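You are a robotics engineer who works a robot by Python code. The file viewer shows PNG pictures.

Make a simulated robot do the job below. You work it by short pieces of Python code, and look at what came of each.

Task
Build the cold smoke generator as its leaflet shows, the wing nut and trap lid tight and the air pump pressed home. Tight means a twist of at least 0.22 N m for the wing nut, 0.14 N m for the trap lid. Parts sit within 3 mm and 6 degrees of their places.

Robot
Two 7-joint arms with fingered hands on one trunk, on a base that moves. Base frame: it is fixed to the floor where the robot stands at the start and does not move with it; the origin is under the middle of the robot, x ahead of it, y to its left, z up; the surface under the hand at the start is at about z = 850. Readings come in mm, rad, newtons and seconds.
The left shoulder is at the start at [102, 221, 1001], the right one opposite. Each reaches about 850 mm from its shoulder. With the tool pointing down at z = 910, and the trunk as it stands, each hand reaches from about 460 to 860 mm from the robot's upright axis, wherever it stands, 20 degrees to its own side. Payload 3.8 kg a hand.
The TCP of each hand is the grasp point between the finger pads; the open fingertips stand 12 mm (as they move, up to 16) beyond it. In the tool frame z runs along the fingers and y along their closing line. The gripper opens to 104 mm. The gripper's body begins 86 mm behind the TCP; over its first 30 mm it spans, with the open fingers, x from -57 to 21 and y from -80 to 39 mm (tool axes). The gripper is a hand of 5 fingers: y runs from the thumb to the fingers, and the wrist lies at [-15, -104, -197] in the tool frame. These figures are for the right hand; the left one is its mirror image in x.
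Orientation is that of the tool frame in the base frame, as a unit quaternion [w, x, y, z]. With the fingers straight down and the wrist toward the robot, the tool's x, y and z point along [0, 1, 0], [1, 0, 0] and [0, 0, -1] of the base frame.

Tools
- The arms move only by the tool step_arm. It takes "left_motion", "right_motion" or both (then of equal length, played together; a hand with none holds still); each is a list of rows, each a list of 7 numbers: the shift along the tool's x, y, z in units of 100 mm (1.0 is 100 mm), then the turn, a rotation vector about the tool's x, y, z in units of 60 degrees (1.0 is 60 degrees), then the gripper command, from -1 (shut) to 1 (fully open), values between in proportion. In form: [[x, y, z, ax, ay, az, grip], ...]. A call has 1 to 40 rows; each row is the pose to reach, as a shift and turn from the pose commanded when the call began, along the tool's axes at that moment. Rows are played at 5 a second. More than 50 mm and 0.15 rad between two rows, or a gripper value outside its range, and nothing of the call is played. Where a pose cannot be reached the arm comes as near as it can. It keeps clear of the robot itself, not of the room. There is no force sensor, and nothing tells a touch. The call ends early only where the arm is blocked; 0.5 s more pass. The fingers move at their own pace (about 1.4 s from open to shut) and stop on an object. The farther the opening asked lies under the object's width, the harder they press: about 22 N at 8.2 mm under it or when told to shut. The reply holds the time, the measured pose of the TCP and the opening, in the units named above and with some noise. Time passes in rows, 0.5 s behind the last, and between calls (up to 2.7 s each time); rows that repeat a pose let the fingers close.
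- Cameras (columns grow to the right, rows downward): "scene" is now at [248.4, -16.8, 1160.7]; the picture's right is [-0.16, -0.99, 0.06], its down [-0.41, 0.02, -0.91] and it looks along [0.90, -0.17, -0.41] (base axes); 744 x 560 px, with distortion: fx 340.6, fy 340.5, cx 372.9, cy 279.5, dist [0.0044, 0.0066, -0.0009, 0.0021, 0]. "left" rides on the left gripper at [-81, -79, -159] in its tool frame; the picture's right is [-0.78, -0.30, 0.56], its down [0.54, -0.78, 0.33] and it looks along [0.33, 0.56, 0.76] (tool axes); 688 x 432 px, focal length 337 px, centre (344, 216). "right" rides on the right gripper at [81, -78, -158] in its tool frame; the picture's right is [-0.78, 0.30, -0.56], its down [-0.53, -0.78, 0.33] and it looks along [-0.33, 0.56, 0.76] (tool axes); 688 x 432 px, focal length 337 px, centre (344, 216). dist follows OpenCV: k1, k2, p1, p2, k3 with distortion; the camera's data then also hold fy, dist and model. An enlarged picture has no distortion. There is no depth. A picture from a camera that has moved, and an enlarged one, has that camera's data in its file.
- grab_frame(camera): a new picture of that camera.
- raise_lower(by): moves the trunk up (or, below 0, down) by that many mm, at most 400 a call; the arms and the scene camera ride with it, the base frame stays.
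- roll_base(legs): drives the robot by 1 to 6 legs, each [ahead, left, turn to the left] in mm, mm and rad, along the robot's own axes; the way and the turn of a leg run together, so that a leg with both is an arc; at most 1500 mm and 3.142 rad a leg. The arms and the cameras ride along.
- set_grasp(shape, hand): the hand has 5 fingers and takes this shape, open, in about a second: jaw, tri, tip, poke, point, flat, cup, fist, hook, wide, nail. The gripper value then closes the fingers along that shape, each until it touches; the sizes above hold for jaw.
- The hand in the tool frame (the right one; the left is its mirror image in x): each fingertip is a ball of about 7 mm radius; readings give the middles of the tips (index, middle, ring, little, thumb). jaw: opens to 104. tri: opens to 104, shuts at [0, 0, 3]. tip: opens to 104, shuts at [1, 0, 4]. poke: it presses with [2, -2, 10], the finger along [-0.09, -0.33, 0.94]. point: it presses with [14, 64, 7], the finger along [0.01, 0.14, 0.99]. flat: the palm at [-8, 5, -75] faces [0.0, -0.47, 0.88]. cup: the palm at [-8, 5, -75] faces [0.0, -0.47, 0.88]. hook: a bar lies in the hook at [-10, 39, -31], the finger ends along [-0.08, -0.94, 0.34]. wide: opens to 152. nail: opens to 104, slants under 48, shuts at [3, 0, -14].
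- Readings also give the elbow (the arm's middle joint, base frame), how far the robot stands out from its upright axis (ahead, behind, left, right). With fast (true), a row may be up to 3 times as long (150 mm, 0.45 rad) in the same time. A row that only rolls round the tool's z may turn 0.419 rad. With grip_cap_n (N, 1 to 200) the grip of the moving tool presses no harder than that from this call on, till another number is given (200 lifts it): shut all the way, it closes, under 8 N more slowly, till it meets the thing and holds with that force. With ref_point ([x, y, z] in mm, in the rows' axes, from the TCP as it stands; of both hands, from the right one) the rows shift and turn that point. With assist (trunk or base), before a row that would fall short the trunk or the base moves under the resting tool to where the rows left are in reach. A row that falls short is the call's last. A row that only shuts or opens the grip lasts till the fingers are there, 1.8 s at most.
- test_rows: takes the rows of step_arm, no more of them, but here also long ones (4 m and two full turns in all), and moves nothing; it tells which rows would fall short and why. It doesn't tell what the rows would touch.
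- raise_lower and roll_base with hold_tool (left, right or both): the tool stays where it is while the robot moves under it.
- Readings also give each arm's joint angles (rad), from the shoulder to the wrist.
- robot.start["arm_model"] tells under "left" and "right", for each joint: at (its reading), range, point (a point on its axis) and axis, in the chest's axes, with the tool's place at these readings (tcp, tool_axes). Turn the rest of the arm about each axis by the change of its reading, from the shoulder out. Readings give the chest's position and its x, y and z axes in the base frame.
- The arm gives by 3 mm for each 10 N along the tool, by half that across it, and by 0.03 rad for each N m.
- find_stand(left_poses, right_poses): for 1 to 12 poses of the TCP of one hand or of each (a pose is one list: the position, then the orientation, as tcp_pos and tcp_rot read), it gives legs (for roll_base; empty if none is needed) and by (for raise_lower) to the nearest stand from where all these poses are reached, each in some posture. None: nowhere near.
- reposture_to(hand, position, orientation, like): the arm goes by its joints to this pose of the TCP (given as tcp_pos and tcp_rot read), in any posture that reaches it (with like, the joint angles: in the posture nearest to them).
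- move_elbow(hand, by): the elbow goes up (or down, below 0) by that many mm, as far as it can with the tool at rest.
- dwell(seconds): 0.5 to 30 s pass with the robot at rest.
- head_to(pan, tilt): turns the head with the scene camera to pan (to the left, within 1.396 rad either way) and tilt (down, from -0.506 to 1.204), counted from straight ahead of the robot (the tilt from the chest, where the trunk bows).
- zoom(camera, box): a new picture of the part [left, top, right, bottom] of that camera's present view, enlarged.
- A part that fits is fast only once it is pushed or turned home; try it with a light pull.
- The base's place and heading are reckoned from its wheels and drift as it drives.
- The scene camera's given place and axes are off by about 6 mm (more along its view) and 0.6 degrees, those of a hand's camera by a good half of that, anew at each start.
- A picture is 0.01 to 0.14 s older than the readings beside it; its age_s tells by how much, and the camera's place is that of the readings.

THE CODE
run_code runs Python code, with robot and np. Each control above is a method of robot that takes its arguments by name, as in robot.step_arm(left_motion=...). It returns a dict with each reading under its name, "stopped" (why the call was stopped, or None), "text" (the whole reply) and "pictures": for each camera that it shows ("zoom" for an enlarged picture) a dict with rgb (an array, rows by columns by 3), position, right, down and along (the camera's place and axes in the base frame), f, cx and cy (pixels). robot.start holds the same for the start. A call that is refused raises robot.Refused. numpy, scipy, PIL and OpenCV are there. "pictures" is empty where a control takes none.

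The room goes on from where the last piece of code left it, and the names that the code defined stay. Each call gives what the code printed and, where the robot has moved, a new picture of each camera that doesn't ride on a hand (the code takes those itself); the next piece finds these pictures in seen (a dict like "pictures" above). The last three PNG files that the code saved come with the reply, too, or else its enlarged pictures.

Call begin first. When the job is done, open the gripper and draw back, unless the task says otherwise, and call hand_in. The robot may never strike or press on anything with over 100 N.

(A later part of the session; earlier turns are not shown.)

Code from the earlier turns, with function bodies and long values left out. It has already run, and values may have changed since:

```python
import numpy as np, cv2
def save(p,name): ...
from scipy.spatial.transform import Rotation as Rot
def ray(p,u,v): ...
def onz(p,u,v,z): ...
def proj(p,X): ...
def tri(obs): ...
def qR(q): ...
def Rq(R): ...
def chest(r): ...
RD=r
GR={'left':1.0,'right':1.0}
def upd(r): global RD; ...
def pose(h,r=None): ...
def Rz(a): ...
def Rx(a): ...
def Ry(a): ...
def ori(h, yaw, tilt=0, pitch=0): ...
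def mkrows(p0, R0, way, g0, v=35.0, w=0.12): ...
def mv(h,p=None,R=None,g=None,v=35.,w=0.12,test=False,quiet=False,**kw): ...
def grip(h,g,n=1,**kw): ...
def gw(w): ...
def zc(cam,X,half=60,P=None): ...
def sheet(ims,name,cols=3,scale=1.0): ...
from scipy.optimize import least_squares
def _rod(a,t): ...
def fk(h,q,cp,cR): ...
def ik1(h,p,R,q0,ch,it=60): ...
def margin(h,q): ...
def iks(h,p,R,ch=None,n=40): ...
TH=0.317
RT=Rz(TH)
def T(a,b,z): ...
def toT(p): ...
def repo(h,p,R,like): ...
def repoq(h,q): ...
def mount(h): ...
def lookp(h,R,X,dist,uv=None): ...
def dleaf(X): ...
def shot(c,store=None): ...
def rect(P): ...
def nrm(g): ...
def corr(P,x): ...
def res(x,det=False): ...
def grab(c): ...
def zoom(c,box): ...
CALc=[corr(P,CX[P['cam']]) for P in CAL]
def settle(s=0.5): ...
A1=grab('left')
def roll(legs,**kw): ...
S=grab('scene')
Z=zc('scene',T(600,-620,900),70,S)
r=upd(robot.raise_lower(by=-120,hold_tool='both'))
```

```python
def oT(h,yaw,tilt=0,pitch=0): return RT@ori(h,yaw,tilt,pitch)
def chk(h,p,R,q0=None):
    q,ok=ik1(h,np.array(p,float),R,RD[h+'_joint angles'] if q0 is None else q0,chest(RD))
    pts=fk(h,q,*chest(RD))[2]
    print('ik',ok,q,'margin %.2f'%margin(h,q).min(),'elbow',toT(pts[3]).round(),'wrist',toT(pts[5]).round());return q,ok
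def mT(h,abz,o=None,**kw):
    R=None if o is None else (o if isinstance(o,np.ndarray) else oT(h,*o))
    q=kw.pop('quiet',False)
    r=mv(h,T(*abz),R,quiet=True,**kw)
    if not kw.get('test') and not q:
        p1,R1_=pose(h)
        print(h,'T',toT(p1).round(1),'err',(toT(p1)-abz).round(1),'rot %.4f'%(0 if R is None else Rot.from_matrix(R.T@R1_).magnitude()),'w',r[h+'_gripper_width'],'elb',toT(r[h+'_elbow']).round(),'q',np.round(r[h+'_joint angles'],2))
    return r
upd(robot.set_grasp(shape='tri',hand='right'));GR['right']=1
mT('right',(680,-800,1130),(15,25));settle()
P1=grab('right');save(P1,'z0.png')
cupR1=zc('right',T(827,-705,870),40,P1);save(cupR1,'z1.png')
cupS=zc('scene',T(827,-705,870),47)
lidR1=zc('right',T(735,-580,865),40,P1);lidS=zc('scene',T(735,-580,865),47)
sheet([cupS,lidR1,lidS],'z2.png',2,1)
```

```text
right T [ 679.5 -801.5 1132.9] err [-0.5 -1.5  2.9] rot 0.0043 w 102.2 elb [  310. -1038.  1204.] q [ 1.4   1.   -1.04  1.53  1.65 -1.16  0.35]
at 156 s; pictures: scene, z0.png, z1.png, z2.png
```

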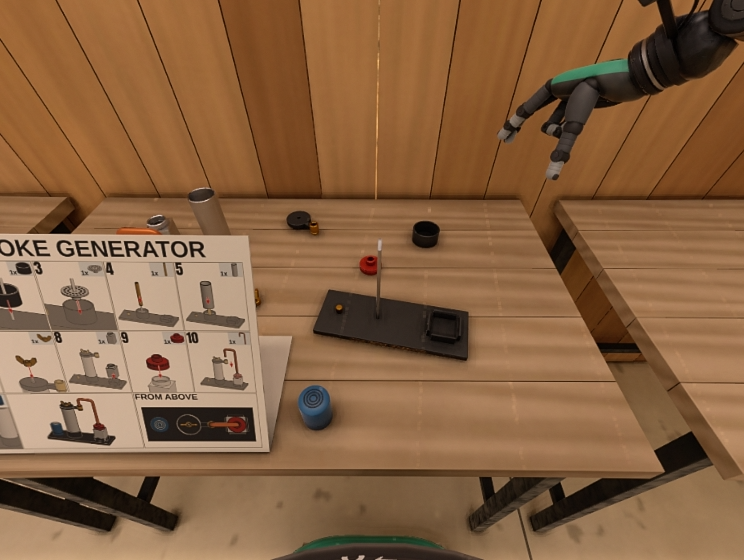

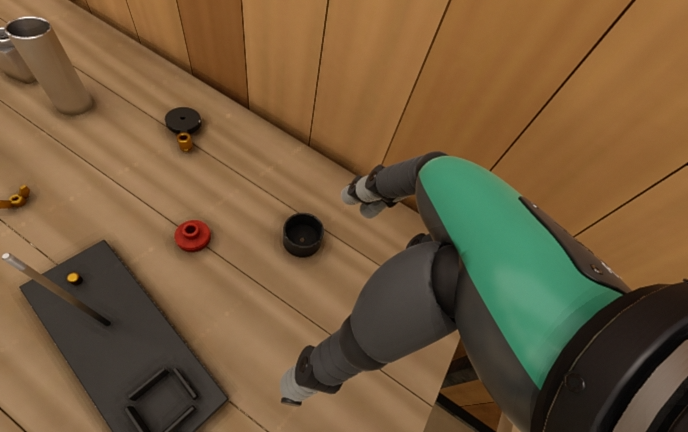

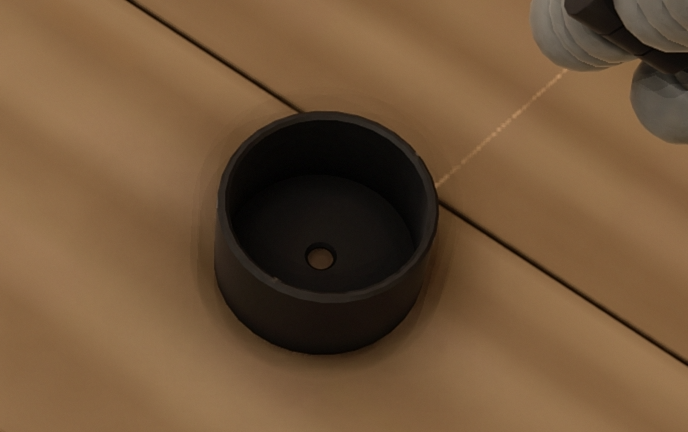

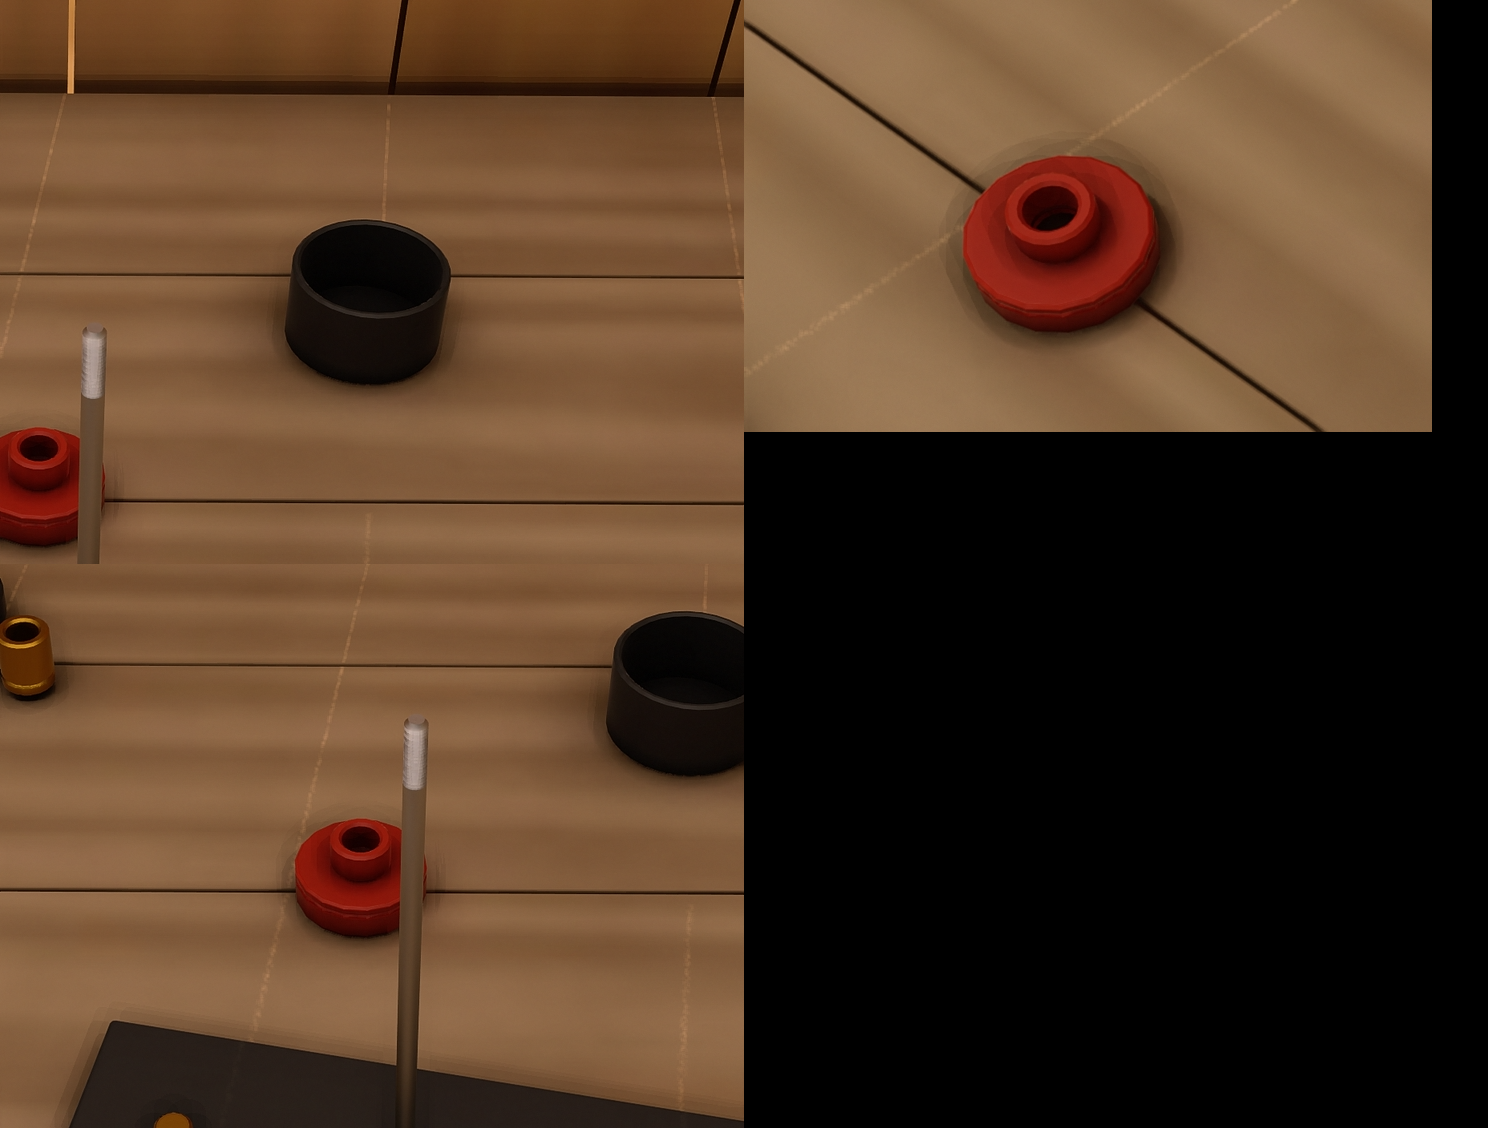

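```python
def basis(n):
    n=np.array(n,float);n/=np.linalg.norm(n);a=np.cross(n,[0,1,0.]) if abs(n[1])<0.9 else np.cross(n,[1,0,0.]);a/=np.linalg.norm(a);return a,np.cross(n,a),n
def circ(c,r,n=(0,0,1),N=90):
    a,b,_=basis(n);t=np.linspace(0,2*np.pi,N,endpoint=False);return np.array(c)+r*(np.cos(t)[:,None]*a+np.sin(t)[:,None]*b)
def cdist(P,uv,c,r,n=(0,0,1)):
    q=proj(P,circ(c,r,n,72));out=[]
    a=q;b=np.roll(q,-1,0);d=b-a;cen=q.mean(0)
    for u in np.atleast_2d(uv):
        t=np.clip(((u-a)*d).sum(1)/((d*d).sum(1)+1e-9),0,1);v=u-(a+t[:,None]*d);k=np.argmin((v*v).sum(1))
        nrm_=np.array([d[k,1],-d[k,0]]);nrm_/=np.linalg.norm(nrm_)+1e-9
        if nrm_@(a[k]-cen)<0:nrm_=-nrm_
        out.append(np.sign(v[k]@nrm_)*np.linalg.norm(v[k]))
    return np.array(out)*np.linalg.norm(np.array(c)-P['position'])/P['f']
def fitc(obs,c0,r0,fixr=False,fixz=False,n=(0,0,1),show=True):
    def un(x): return np.array([x[0],x[1],c0[2] if fixz else x[2]]),(r0 if fixr else x[3])
    def f(x):
        c,r=un(x);return np.r_[np.concatenate([cdist(P,np.array(uv,float),c,r,n) for P,uv in obs]),1e-4*(x-np.r_[c0,r0])]
    s=least_squares(f,np.r_[c0,r0],diff_step=None,x_scale=1.0);c,r=un(s.x)
    if show: print('circle T',toT(c).round(2),'dia %.2f'%(2*r),'rms %.2f'%np.sqrt(np.mean(s.fun[:-4]**2)))
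    return c,r
def draw(P,circs=(),pts=(),lines=(),gain=1.0,gamma=1.0):
    im=np.ascontiguousarray(np.clip(255*(P['rgb'].astype(float)*gain/255)**gamma,0,255).astype(np.uint8))
    for c in circs:
        q=proj(P,circ(*c[:2],c[2] if len(c)>2 else (0,0,1),48))
        for u in q: cv2.circle(im,(int(round(u[0]*16)),int(round(u[1]*16))),14,(0,255,0),-1,cv2.LINE_AA,4)
    for X in pts:
        u=proj(P,X)[0];cv2.drawMarker(im,(int(round(u[0])),int(round(u[1]))),(0,255,255),cv2.MARKER_CROSS,14,1)
    for A,B in lines:
        u=proj(P,[A,B]);cv2.line(im,tuple(int(round(x*16)) for x in u[0]),tuple(int(round(x*16)) for x in u[1]),(255,0,255),1,cv2.LINE_AA,4)
    return im
cc,cr=fitc([(cupR1,[(320,111),(438,205),(218,200),(330,303),(396,135),(250,141),(400,279),(250,272)]),(cupS,[(368,220),(451,272),(292,265),(372,319)])],T(827,-705,885),28)
cb,cbr=fitc([(cupR1,[(315,354),(250,334),(390,329),(216,270)]),(cupS,[(365,384),(310,367),(420,369),(287,335)])],cc-[0,0,30],cr,fixr=True)
fitc([(cupR1,[(320,242),(336,256),(305,256),(321,270)])],cb+[0,0,3],4,fixz=True)
rodR=zc('right',T(590,-592,1050),36,P1);rodS=zc('scene',T(590,-592,1050),47)
rodRb=zc('right',T(590,-592,862),36,P1);rodSb=zc('scene',T(590,-592,862),47)
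sheet([draw(cupR1,[(cc,cr),(cb,cr)]),draw(cupS,[(cc,cr),(cb,cr)])],'z0.png',2)
sheet([rodR,rodS,rodRb,rodSb],'z1.png',2)
```

```text
circle T [ 822.02 -702.04  881.62] dia 59.54 rms 0.40
circle T [ 821.42 -701.95  850.39] dia 59.54 rms 0.47
circle T [ 821.1  -702.59  853.39] dia 8.87 rms 0.05
at 159 s; pictures: z0.png, z1.png
```

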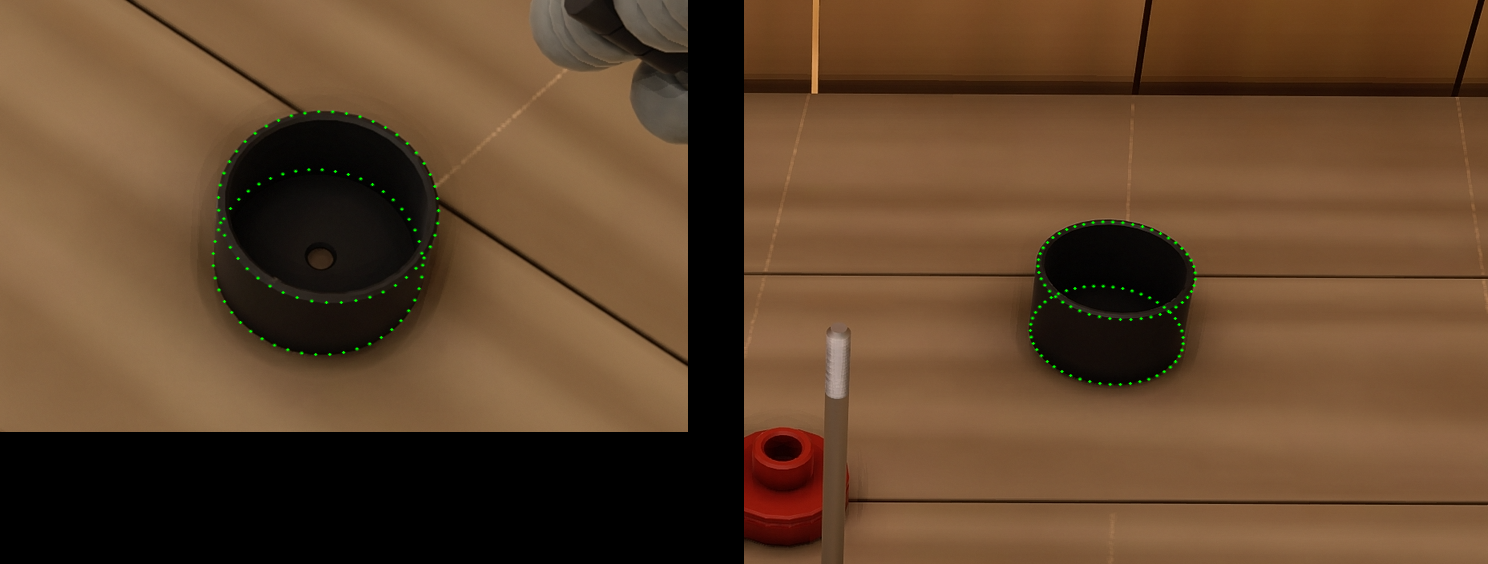

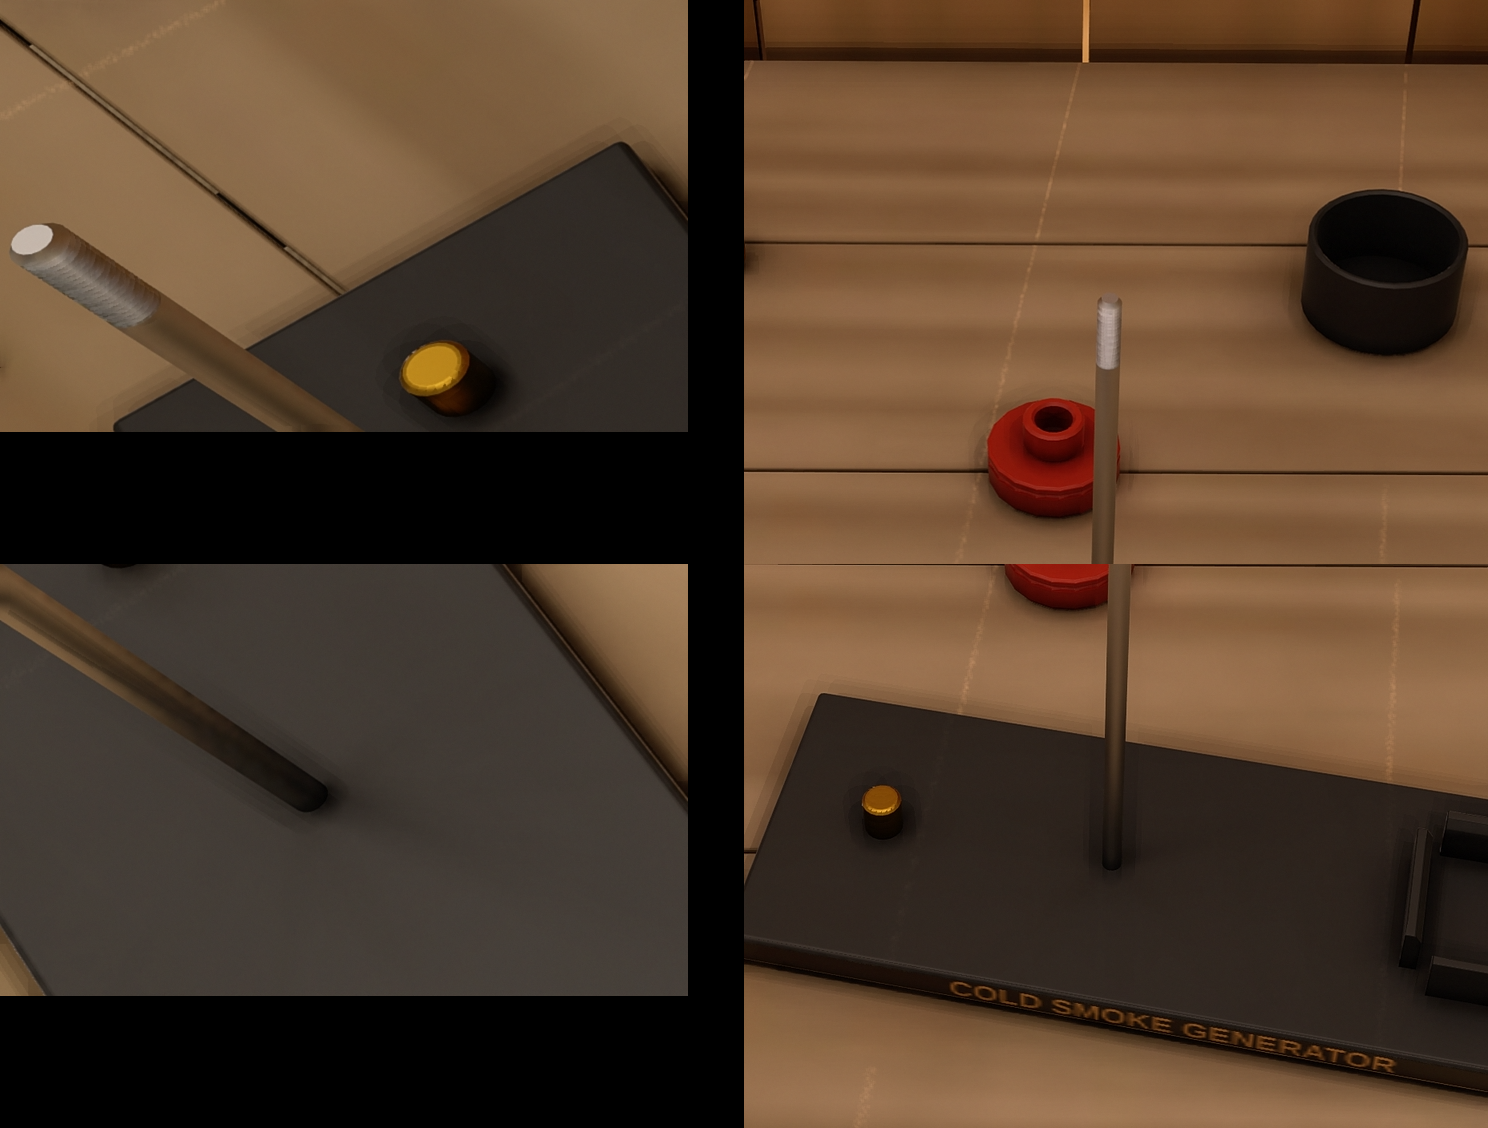

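```python
def triT(obs,name=''):
    X,e=tri(obs);print(name,toT(X).round(2),np.round(e,2));return X
rt=triT([(rodR,32,239),(rodS,1110-744,299)],'rod top')
rb=triT([(rodRb,311,797-564),(rodSb,1112-744,862-564)],'rod bottom')
triT([(rodR,435,366),(rodSb,882-744,799-564)],'nipple top')
triT([(rodR,622,143),(rodSb,822-744,694-564)],'plate corner')
print('rod dia',24*np.linalg.norm(rt-rodS['position'])/rodS['f'], 'nipple dia',39*np.linalg.norm(T(600,-520,875)-rodSb['position'])/rodSb['f'])
for yaw in [0,20,40]:
    print(yaw)
    chk('right',T(822,-702,872),oT('right',yaw,28));chk('right',T(588,-592,1090),oT('right',yaw,28));chk('right',T(588,-592,885),oT('right',yaw,28))
```

```text
rod top [ 584.27 -590.12 1049.16] [0.5 0.5]
rod bottom [ 584.08 -590.69  862.88] [0.14 0.14]
nipple top [ 598.7  -519.76  874.6 ] [0.23 0.23]
plate corner [ 653.75 -495.21  860.84] [0.01 0.01]
rod dia 5.759824365687474 nipple dia 12.100645790248686
0
ik True [ 1.209  0.254 -1.155  0.508  1.516 -0.634  0.15 ] margin 0.47 elbow [ 402. -852. 1122.] wrist [ 717. -808. 1039.]
ik True [ 1.404  0.793 -1.247  2.074  0.992 -1.179  1.466] margin 0.44 elbow [ 355. -993. 1189.] wrist [ 483. -698. 1257.]
ik True [ 0.966  0.746 -1.349  1.908  0.509 -0.868  1.511] margin 0.61 elbow [ 321. -982. 1091.] wrist [ 483. -698. 1052.]
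20
ik False [ 1.292  0.052 -1.015  0.045  1.826 -0.922 -0.604] margin 0.01 elbow [ 414. -795. 1147.] wrist [ 721. -823. 1030.]
ik True [ 1.367  0.805 -1.191  1.935  1.315 -1.033  0.927] margin 0.58 elbow [ 351. -996. 1183.] wrist [ 526. -727. 1257.]
ik True [ 1.018  0.758 -1.343  1.772  1.001 -0.673  0.863] margin 0.74 elbow [ 327. -985. 1103.] wrist [ 526. -727. 1052.]
40
ik False [ 1.308  0.063 -1.048  0.045  1.88  -1.186 -0.865] margin 0.01 elbow [ 415. -797. 1151.] wrist [ 723. -830. 1039.]
ik True [ 1.336  0.723 -1.124  1.728  1.639 -1.096  0.373] margin 0.79 elbow [ 364. -978. 1174.] wrist [ 576. -740. 1257.]
ik True [ 1.018  0.674 -1.258  1.565  1.521 -0.777  0.115] margin 0.95 elbow [ 339. -965. 1096.] wrist [ 576. -740. 1052.]
at 159 s; pictures: none, as the robot has not moved
```

```python
ROD=np.array([584.2,-590.4])
def fine(h,p,R=None,tol=0.35,n=4,show=True,rtol=0.004):
    p=np.array(p,float)
    for i in range(n):
        p0,R0=pose(h)
        er=0 if R is None else Rot.from_matrix(R.T@R0).magnitude()
        if np.linalg.norm(p-p0)<tol and er<rtol: break
        mv(h,p,R if er>=rtol*0.6 else None,quiet=True)
    p0,R0=pose(h)
    if show: print(h,'fine',i,toT(p0).round(2),'err',toT(p0-p).round(2),'rot %.4f'%(0 if R is None else Rot.from_matrix(R.T@R0).magnitude()))
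Rc=oT('right',-12,28)
pc=T(821.8,-702,870.5)-Rc@np.array([0,0,3.5]);print(toT(pc))
chk('right',pc,Rc)
mT('right',toT(pc)+[-20,0,130],Rc,g=gw(84))
mT('right',toT(pc)+[0,0,45],Rc)
fine('right',pc+[0,0,45],Rc)
P=grab('right');Z=zc('right',cc,70,P)
save({'rgb':draw(Z,[(cc,cr),(cb,cr)])},'z0.png');save(P,'z1.png')
```

```text
[ 821.458 -703.607  873.59 ]
ik True [ 1.195  0.37  -1.288  0.783  1.136 -0.577  0.814] margin 0.75 elbow [ 393. -883. 1119.] wrist [ 697. -785. 1041.]
right T [ 801.9 -702.9 1000.2] err [ 0.5  0.7 -3.4] rot 0.0042 w 81.6 elb [ 387. -940. 1161.] q [ 1.33  0.57 -1.24  1.19  1.06 -0.85  1.02]
right T [ 820.7 -703.4  919.3] err [-0.7  0.2  0.7] rot 0.0040 w 81.6 elb [ 395. -905. 1132.] q [ 1.25  0.44 -1.28  0.93  1.1  -0.68  0.9 ]
right fine 3 [ 822.29 -703.79  920.9 ] err [ 0.83 -0.18  2.31] rot 0.0033
at 167 s; pictures: scene, z0.png, z1.png
```

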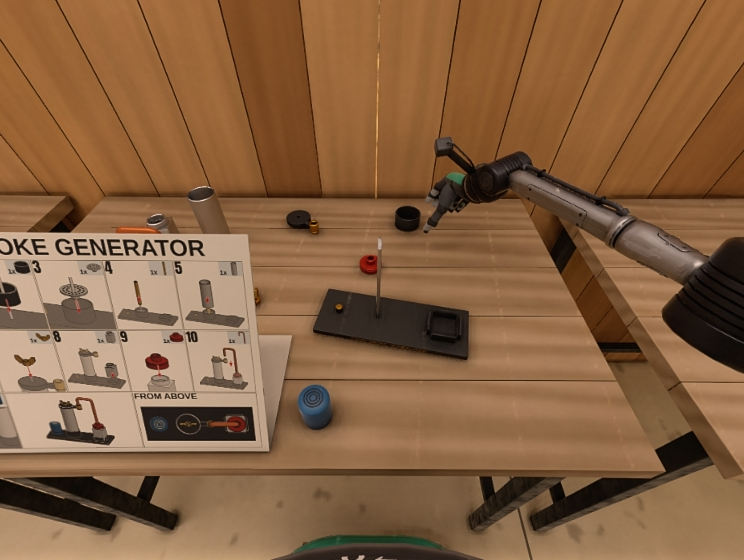

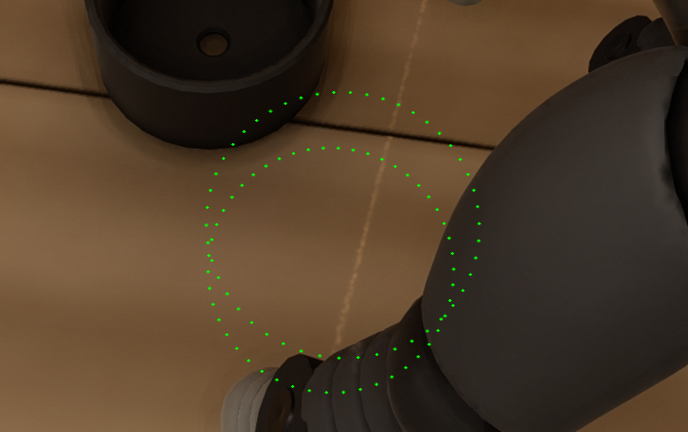

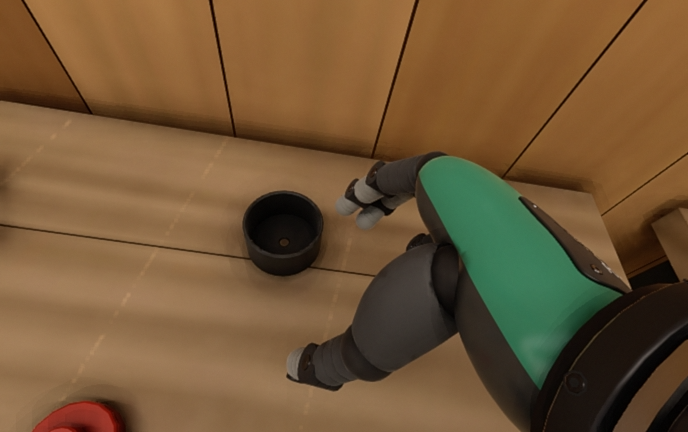

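```python
print(RD['text'])
settle(1.0)
P=grab('right');X=onz(P,283,218,881.5);print(toT(X))
cupR=zc('right',X,55,P);cupS=zc('scene',X,47)
sheet([cupR,cupS],'z0.png',2)
print(RD['right_tcp_pos'],RD['chest position'])
```

```text
clock: 166.9
left_tcp_pos: [620.2, -181.0, 1401.1]
left_tcp_rot: [0.054, 0.772, 0.63, -0.066]
left_gripper_width: 97.3
left_shape: tri
left_fingertips: [[-8.6, 56.1, 4.0], [9.3, 59.4, 4.4], [25.4, -7.0, -55.8], [35.5, -7.6, -62.2], [0.0, -59.1, 2.9]]
left_joint angles: [2.445, 0.958, -1.548, 1.456, 2.08, -1.618, 0.232]
left_elbow: [295.5, -51.1, 1367.0]
right_tcp_pos: [1000.7, -412.4, 920.9]
right_tcp_rot: [-0.18, 0.647, 0.723, 0.162]
right_gripper_width: 81.6
right_shape: tri
right_fingertips: [[8.7, 49.1, 3.8], [-8.9, 49.9, 3.8], [-25.0, -7.3, -55.1], [-35.3, -8.0, -61.7], [-0.5, -50.4, 3.2]]
right_joint angles: [1.251, 0.443, -1.281, 0.93, 1.094, -0.672, 0.902]
right_elbow: [658.8, -737.3, 1138.1]
right joints allow a turn about the tool's z of: [0.873, -0.349]
trunk travel left (down, up): [-303.0, 153.0]
robot x, y, heading: [284.4, -523.2, 0.32]
stands out: [785.0, 374.0, 508.0, 393.0]
chest position: [271.4, -527.6, 1231.9]
chest axes: [[0.9471, 0.3145, -0.0639], [-0.3151, 0.9491, 0.0], [0.0606, 0.0202, 0.998]]
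head pan, tilt: [0.002, 0.75]
[ 879.525 -661.68   881.5  ]
[1000.6, -412.6, 920.7] [271.4, -527.6, 1231.9]
at 171 s; pictures: scene, z0.png
```

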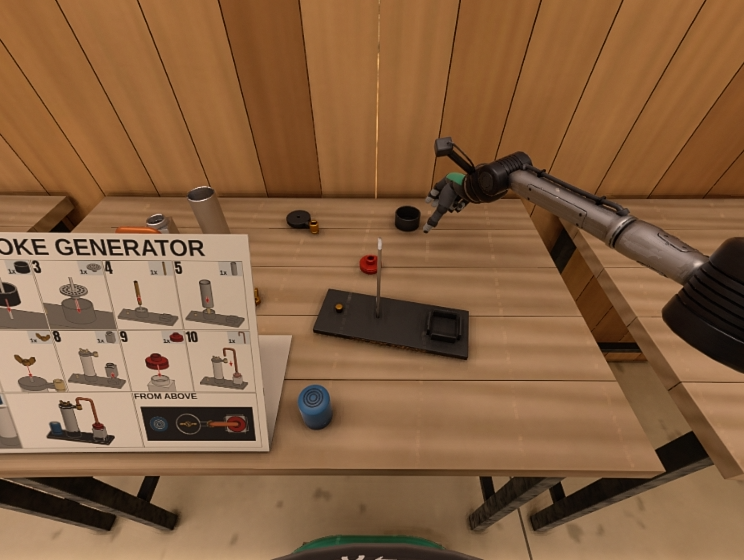

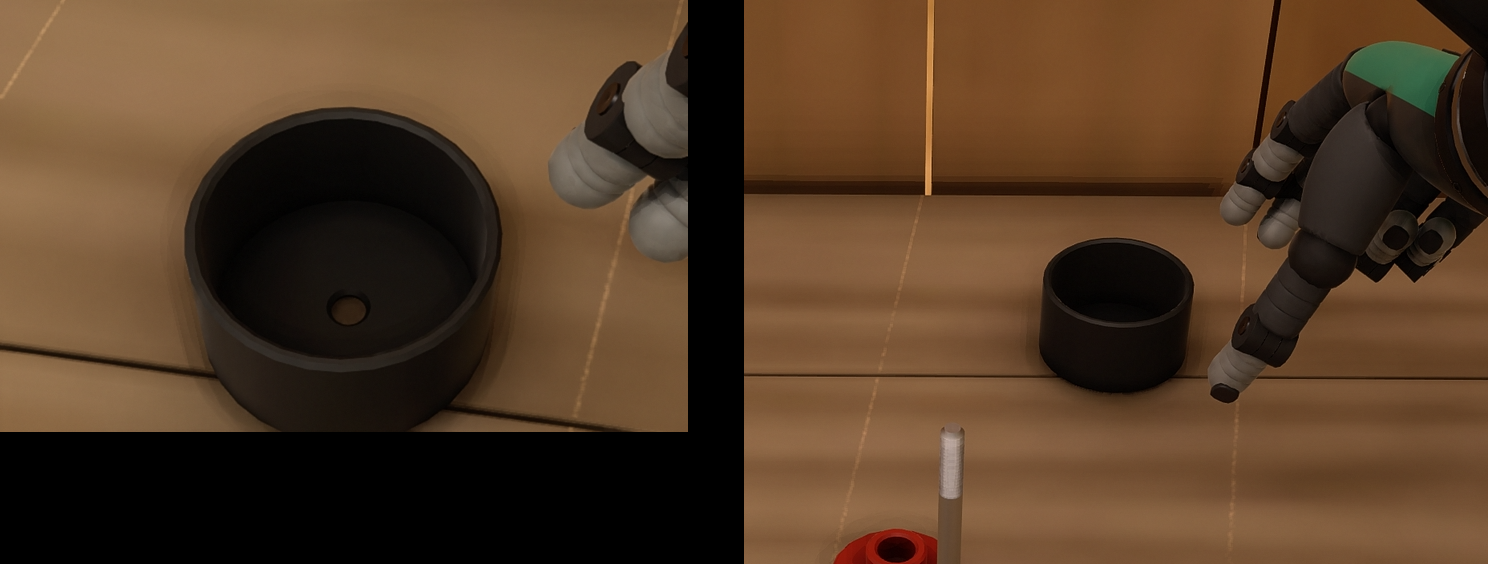

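```python
cc,cr=fitc([(cupR,[(345,107),(501,240),(185,240),(345,372),(450,143),(235,143),(455,335),(230,330)]),(cupS,[(1116-744,238),(1194-744,288),(1044-744,280),(1120-744,329)])],X,29.8)
mT('right',(800,-700,980))
r=upd(robot.raise_lower(by=-70,hold_tool='both'));print(toT(r['chest position']),r['chest axes'][0],r['right_joint angles'])
def rel(h,d,n=1,g=None,dR=None,**kw):
    # d: shift in table axes, dR: rotvec in table axes (rad)
    p0,R0=pose(h);g=GR[h] if g is None else g
    dl=R0.T@(RT@np.array(d,float))/100;rl=np.zeros(3) if dR is None else R0.T@(RT@np.array(dR,float))/(np.pi/3)
    rows=[[*map(float,dl*(i+1)/n),*map(float,rl*(i+1)/n),float(GR[h]+(g-GR[h])*(i+1)/n)] for i in range(n)]
    r=upd(robot.step_arm(**{h+'_motion':rows},**kw));GR[h]=g;return r
p00=toT(pose('right')[0]);acc=np.zeros(3)
for d in [(0,0,0),(1,0,0),(1,0,0),(-1,0,0),(-1,0,0),(0,1,0),(0,1,0),(0,-1,0),(0,-1,0),(0,0,1),(0,0,1),(0,0,-1),(0,0,-1),(0,0,0),(0,0,-10),(0,0,0),(0,0,10),(0,0,0)]:
    rel('right',d);acc+=d;print(d,acc,(toT(pose('right')[0])-p00).round(2),RD['chest position'][2])
```

```text
circle T [ 874.65 -663.15  883.99] dia 59.50 rms 0.29
right T [ 801.  -700.9  981. ] err [ 1.  -0.9  1. ] rot 0.0000 w 81.6 elb [ 387. -935. 1155.] q [ 1.32  0.56 -1.29  1.18  1.06 -0.81  1.05]
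[ 111.591 -584.403 1162.4  ] [0.9411, 0.3125, -0.1288] [1.466, 0.635, -1.234, 1.333, 1.077, -0.969, 1.094]
(0, 0, 0) [0. 0. 0.] [ 1.3  -0.53  0.1 ] 1163.1
(1, 0, 0) [1. 0. 0.] [ 1.24 -0.41  0.  ] 1163.1
(1, 0, 0) [2. 0. 0.] [ 2.31 -1.29  1.1 ] 1163.1
(-1, 0, 0) [1. 0. 0.] [ 1.4  -2.14  1.4 ] 1163.1
(-1, 0, 0) [0. 0. 0.] [ 0.04 -2.12  0.5 ] 1163.1
(0, 1, 0) [0. 1. 0.] [ 0.04 -0.85  0.  ] 1163.1
(0, 1, 0) [0. 2. 0.] [0.57 0.45 0.8 ] 1163.1
(0, -1, 0) [0. 1. 0.] [ 0.16 -1.42 -0.8 ] 1163.1
(0, -1, 0) [0. 0. 0.] [ 0.42 -1.29 -0.4 ] 1163.1
(0, 0, 1) [0. 0. 1.] [-0.59 -2.75 -0.7 ] 1163.1
(0, 0, 1) [0. 0. 2.] [ 0.1  -1.61  2.  ] 1163.1
(0, 0, -1) [0. 0. 1.] [-0.27 -2.44  0.4 ] 1163.1
(0, 0, -1) [0. 0. 0.] [ 0.1  -1.61 -0.2 ] 1163.1
(0, 0, 0) [0. 0. 0.] [ 0.29 -1.67 -0.6 ] 1163.1
(0, 0, -10) [  0.   0. -10.] [ -0.97  -1.36 -10.2 ] 1163.1
(0, 0, 0) [  0.   0. -10.] [ -1.07  -1.33 -10.2 ] 1163.1
(0, 0, 10) [0. 0. 0.] [-0.34 -1.99 -0.3 ] 1163.1
(0, 0, 0) [0. 0. 0.] [-0.4  -1.87 -0.1 ] 1163.1
at 187 s; pictures: scene
```

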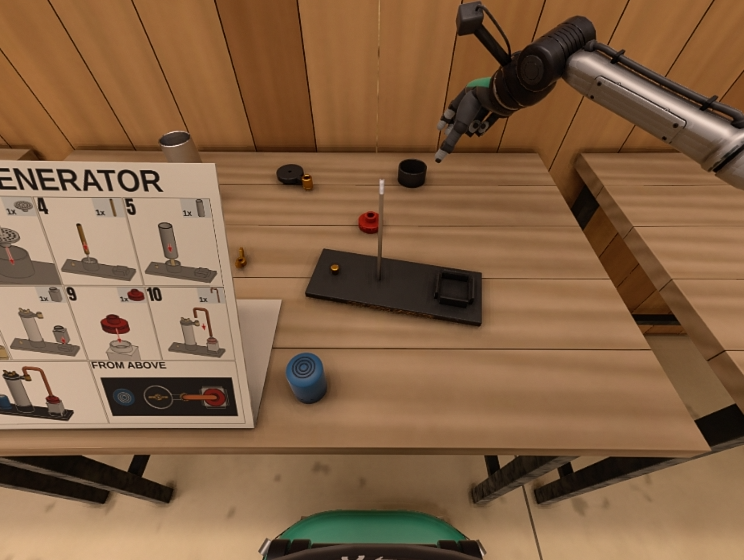

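```python
def gray(P): return cv2.cvtColor(P['rgb'].astype(np.uint8),cv2.COLOR_RGB2GRAY).astype(np.float32)
def match(Pa,Pb,ua,half=90):
    a=gray(Pa);b=gray(Pb);x,y=int(ua[0]),int(ua[1])
    t=a[y-half:y+half,x-half:x+half];m=cv2.matchTemplate(b,t,cv2.TM_CCOEFF_NORMED);_,mx,_,l=cv2.minMaxLoc(m)
    sx=0.5*(m[l[1],l[0]-1]-m[l[1],l[0]+1])/(m[l[1],l[0]-1]-2*mx+m[l[1],l[0]+1]);sy=0.5*(m[l[1]-1,l[0]]-m[l[1]+1,l[0]])/(m[l[1]-1,l[0]]-2*mx+m[l[1]+1,l[0]])
    return np.array([l[0]+sx+half+ua[0]-x,l[1]+sy+half+ua[1]-y])
P=grab('right');c=proj(P,cc)[0];box=[c[0]-80,c[1]-50,c[0]+80,c[1]+50]
Za=zoom('right',box);ua=proj(Za,cc)[0]
p00=toT(pose('right')[0]);acc=np.zeros(3)
for d in [(0,0,0),(1,0,0),(-1,0,0),(0,1,0),(0,-1,0),(0,0,1),(0,0,-1),(0.1,0,0),(-0.1,0,0),(0.3,0,0),(-0.3,0,0),(0,0,0)]:
    rel('right',d);acc+=d;Zb=zoom('right',box);ub=match(Za,Zb,ua,130)
    print(acc,(toT(pose('right')[0])-p00).round(2),'cam-resid',toT(onz(Zb,*ub,cc[2])-cc).round(2)[:2],RD['right_joint angles'])
```

```text
[0. 0. 0.] [ 0.1  -0.03  0.  ] cam-resid [ 0.   -0.01] [1.459, 0.635, -1.223, 1.333, 1.073, -0.97, 1.091]
[1. 0. 0.] [ 1.81 -1.22  0.2 ] cam-resid [-0.15  0.42] [1.461, 0.632, -1.223, 1.325, 1.075, -0.97, 1.086]
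[0. 0. 0.] [ 0.82 -0.38 -0.2 ] cam-resid [-2.24 -1.7 ] [1.459, 0.637, -1.223, 1.335, 1.073, -0.972, 1.091]
[0. 1. 0.] [0.28 1.8  0.7 ] cam-resid [-1.96 -0.23] [1.459, 0.634, -1.223, 1.335, 1.07, -0.974, 1.096]
[0. 0. 0.] [ 2.22 -0.31  0.8 ] cam-resid [-0.94 -0.49] [1.457, 0.635, -1.222, 1.333, 1.072, -0.972, 1.091]
[0. 0. 1.] [0.69 0.19 1.  ] cam-resid [-1.52  0.49] [1.461, 0.634, -1.222, 1.332, 1.073, -0.974, 1.089]
[0. 0. 0.] [0.69 0.19 0.8 ] cam-resid [-0.97 -0.28] [1.457, 0.635, -1.222, 1.335, 1.07, -0.974, 1.093]
[0.1 0.  0. ] [0.73 0.29 1.  ] cam-resid [-1.  -0.2] [1.457, 0.635, -1.222, 1.335, 1.072, -0.974, 1.093]
[0. 0. 0.] [0.73 0.29 1.  ] cam-resid [-1.   -0.23] [1.457, 0.635, -1.222, 1.335, 1.07, -0.974, 1.093]
[0.3 0.  0. ] [1.01 0.19 0.6 ] cam-resid [-0.95 -0.2 ] [1.457, 0.634, -1.222, 1.333, 1.07, -0.972, 1.091]
[0. 0. 0.] [0.95 0.32 0.5 ] cam-resid [-1.   -0.26] [1.457, 0.634, -1.222, 1.333, 1.07, -0.972, 1.091]
[0. 0. 0.] [0.95 0.32 0.5 ] cam-resid [-0.97 -0.23] [1.457, 0.634, -1.222, 1.333, 1.07, -0.972, 1.091]
at 198 s; pictures: scene, 250_zoom.png, 252_zoom.png, 254_zoom.png
```

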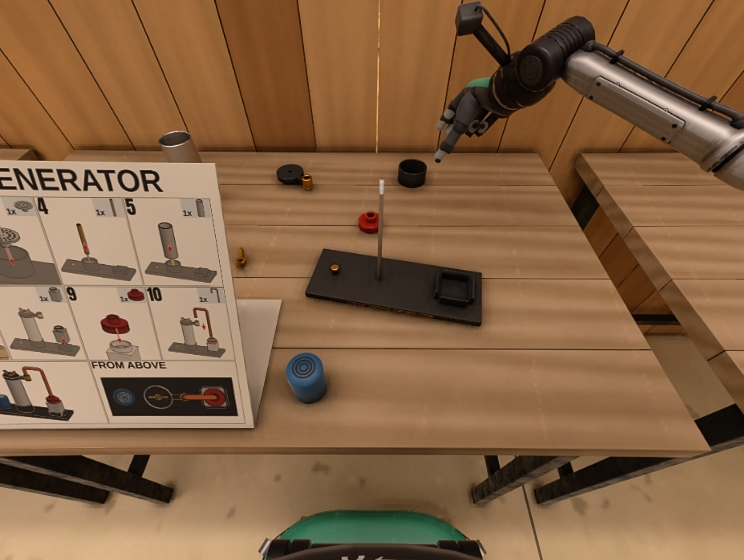

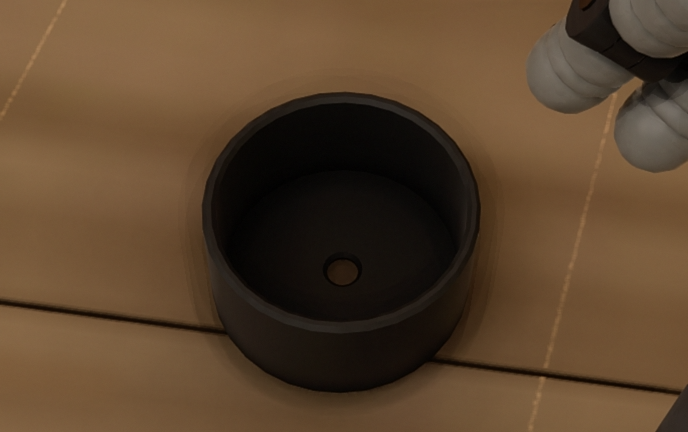

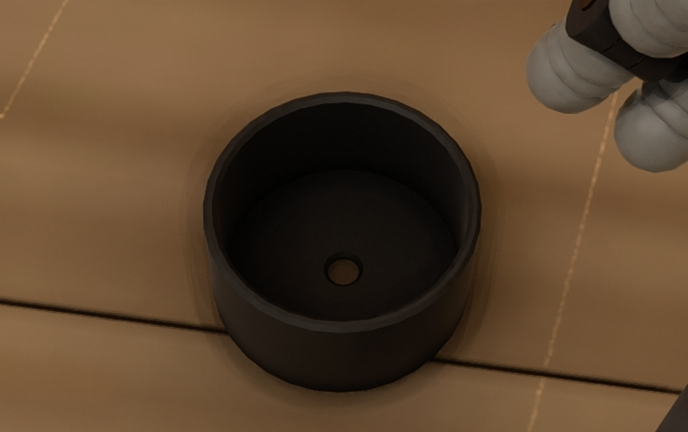

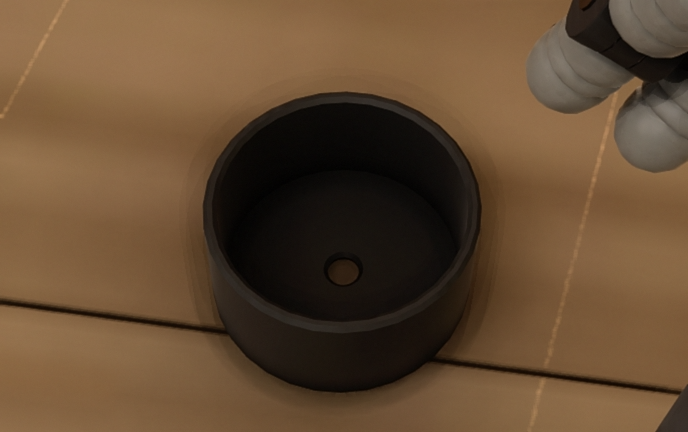

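```python
Za=zoom('right',box);ua=proj(Za,cc)[0];acc=np.zeros(3)
for d in [(1,0,0),(1,0,0),(-1,0,0),(-1,0,0),(0,1,0),(0,1,0),(0,-1,0),(0,-1,0),(0.4,0,0),(0.4,0,0),(-0.4,0,0),(-0.4,0,0),(0,0,10),(0,0,-10),(0,0,-10),(0,0,10)]:
    rel('right',d);acc+=d;Zb=zoom('right',box);ub=match(Za,Zb,ua,130)
    print(acc,'true shift',-toT(onz(Za,*ub,cc[2]-acc[2])-cc).round(2)[:2])
save(Zb,'z0.png')
```

```text
[1. 0. 0.] true shift [1.52 0.04]
[2. 0. 0.] true shift [1.49 0.06]
[1. 0. 0.] true shift [1.48 0.04]
[0. 0. 0.] true shift [0.17 0.32]
[0. 1. 0.] true shift [0.17 0.95]
[0. 2. 0.] true shift [0.64 1.97]
[0. 1. 0.] true shift [0.72 2.07]
[0. 0. 0.] true shift [0.73 1.07]
[0.4 0.  0. ] true shift [1.2  0.86]
[0.8 0.  0. ] true shift [0.96 0.83]
[0.4 0.  0. ] true shift [0.82 1.01]
[0. 0. 0.] true shift [0.85 1.05]
[ 0.  0. 10.] true shift [0.88 1.3 ]
[0. 0. 0.] true shift [0.54 1.07]
[  0.   0. -10.] true shift [ 0.01 -0.15]
[0. 0. 0.] true shift [0.26 0.46]
at 213 s; pictures: scene, z0.png
```

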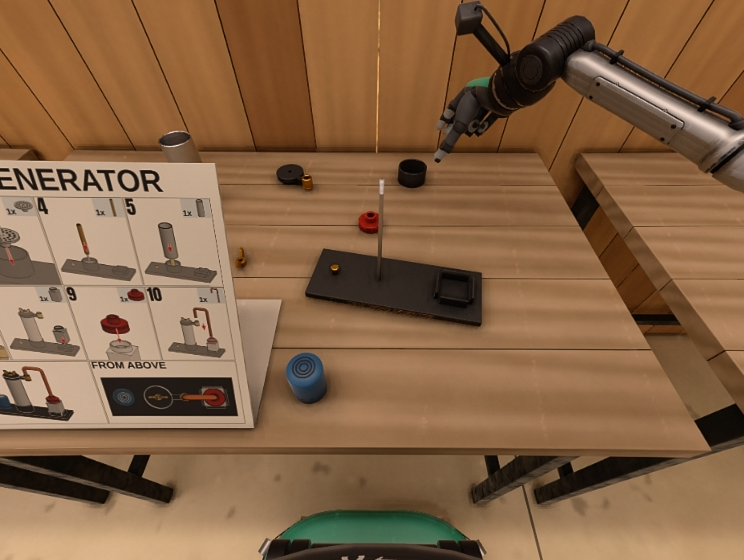

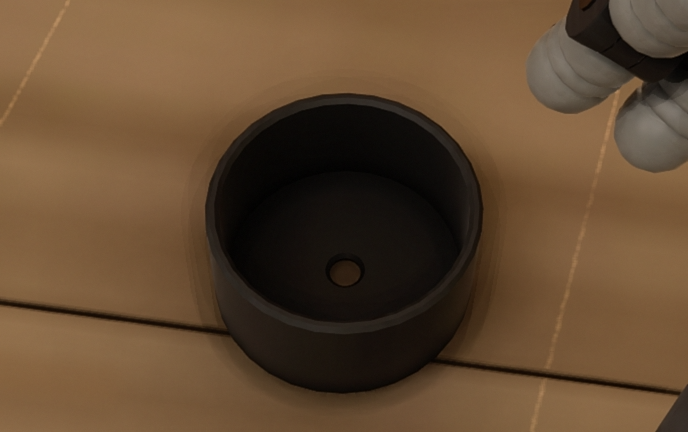

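```python
CMD={}
def resync(hs=('left','right')):
    for h in ([hs] if isinstance(hs,str) else hs):
        p,R=pose(h);CMD[h]=[p,R,1]
resync()
def blend(h,gain=None):
    p,R=pose(h);c=CMD[h];c[2]+=1;k=max(1/c[2],0.2) if gain is None else gain
    c[0]=c[0]+k*(p-c[0]);c[1]=c[1]@Rot.from_rotvec(k*Rot.from_matrix(c[1].T@R).as_rotvec()).as_matrix()
def path(h,way,v=35.,w=0.12,free=True,quiet=False,test=False,**kw):
    p0,R0,_=CMD[h]
    rows=mkrows(p0,R0,way,GR[h],v,w)
    if test:
        t=robot.test_rows(**{h+'_motion':rows});print(t['text']);return t
    assert len(rows)<=40,len(rows)
    r=upd(robot.step_arm(**{h+'_motion':rows},**kw))
    p,R,g=way[-1];p=np.array(p,float);GR[h]=g
    p1,R1_=pose(h);e=toT(p1-p);er=Rot.from_matrix(R1_@R.T).as_rotvec()@RT
    if r.get('stopped') or (free and (np.linalg.norm(e)>6 or np.linalg.norm(er)>0.03)):
        print('!! resync; err',e.round(1),er.round(3),r['text'][:300] if r.get('stopped') else '');resync(h)
    else:
        CMD[h][0]=p;CMD[h][1]=R
        if free and (np.linalg.norm(p-p0)>0.8 or Rot.from_matrix(R0.T@R).magnitude()>0.01): blend(h)
    if not quiet: print(h,'T',toT(p1).round(1),'err',e.round(1),'rerr',(er*1000).round(),'w',r[h+'_gripper_width'],'elb',toT(r[h+'_elbow']).round(),'q',np.round(r[h+'_joint angles'],2))
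    return r
def mv(h,p=None,R=None,g=None,**kw):
    return path(h,[(CMD[h][0] if p is None else p,CMD[h][1] if R is None else R,GR[h] if g is None else g)],**kw)
def mT(h,abz,o=None,**kw):
    return mv(h,T(*abz),None if o is None else (o if isinstance(o,np.ndarray) else oT(h,*o)),**kw)
def rel(h,d,**kw): return mv(h,CMD[h][0]+T(*d),**kw)
def roll(legs,**kw):
    r=upd(robot.roll_base(legs=[[float(x) for x in l] for l in legs],**kw));resync();print('robot T',toT(r['robot x, y, heading']),r['stands out']);return r
def lift(by,**kw):
    r=upd(robot.raise_lower(by=float(by),**kw));resync();print('chest',toT(r['chest position']),r['chest axes'][0],r['trunk travel left (down, up)']);return r
def shape(h,s):
    r=upd(robot.set_grasp(shape=s,hand=h));GR[h]=1.0;return r
Rc=oT('right',-12,28)
pc=T(877,-662.5,870.5)-Rc@np.array([0,0,3.5])
chk('right',pc,Rc)
mv('right',pc+[0,0,70],Rc)
mv('right',pc+[0,0,40],Rc)
P=grab('right');cupR2=zc('right',cc,75,P)
save({'rgb':draw(cupR2,[(T(877,-662.5,881.5),cr)])},'z0.png')
```

```text
ik True [ 1.411  0.161 -1.211  0.516  1.185 -0.684  0.692] margin 0.48 elbow [ 436. -825. 1085.] wrist [ 752. -746. 1041.]
right T [ 876.6 -663.9  944.5] err [-0.   0.2  0.9] rerr [1. 1. 5.] w 81.6 elb [ 439. -845. 1108.] q [ 1.49  0.24 -1.18  0.68  1.14 -0.83  0.78]
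right T [ 877.4 -662.4  914.2] err [0.8 1.7 0.6] rerr [2. 0. 1.] w 81.6 elb [ 439. -839. 1099.] q [ 1.45  0.21 -1.17  0.62  1.13 -0.77  0.75]
at 217 s; pictures: scene, z0.png
```

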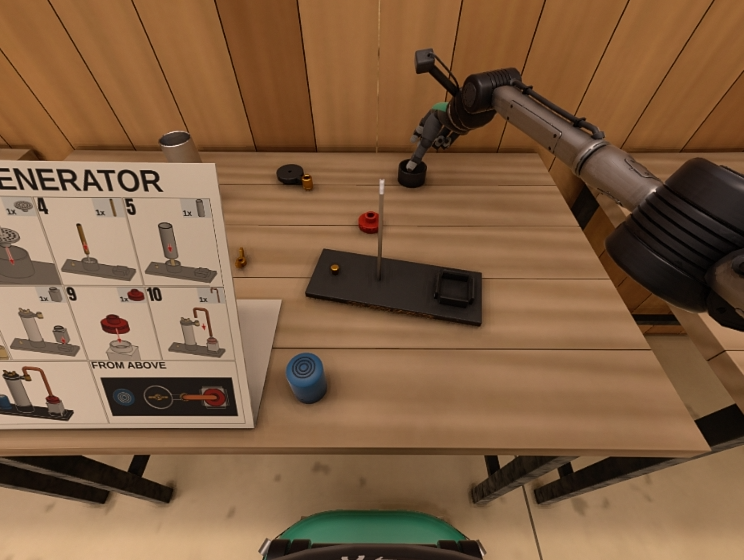

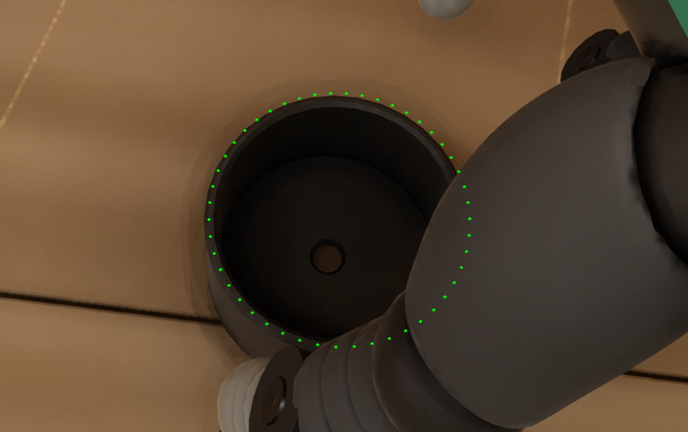

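```python
pc=T(876.5,-662,870.5)-Rc@np.array([0,0,3.5])
mv('right',pc,Rc,v=12)
Z0=zc('scene',cc,47)
grip('right',gw(64));grip('right',-1,grip_cap_n=14)
Z1=zc('scene',cc,47);Z2=zc('right',cc,90)
sheet([Z0,Z1,Z2],'z0.png',2)
```

```text
right T [ 875.6 -665.4  873.2] err [-0.5 -1.8 -0.4] rerr [2. 0. 1.] w 81.6 elb [ 437. -832. 1079.] q [ 1.41  0.18 -1.21  0.56  1.17 -0.69  0.72]
right w 62.3 [[9.1, 39.5, 3.6], [-9.1, 38.8, 4.5], [-25.0, -7.3, -55.1], [-35.3, -8.0, -61.7], [0.0, -38.8, 3.4]] [1039.4, -359.3, 873.6]
right w 54.0 [[9.0, 34.9, 4.0], [-8.9, 34.7, 3.6], [-24.8, -7.0, -57.0], [-35.5, -7.7, -63.3], [-0.7, -33.6, 2.9]] [1039.2, -359.2, 873.7]
at 224 s; pictures: scene, z0.png
```

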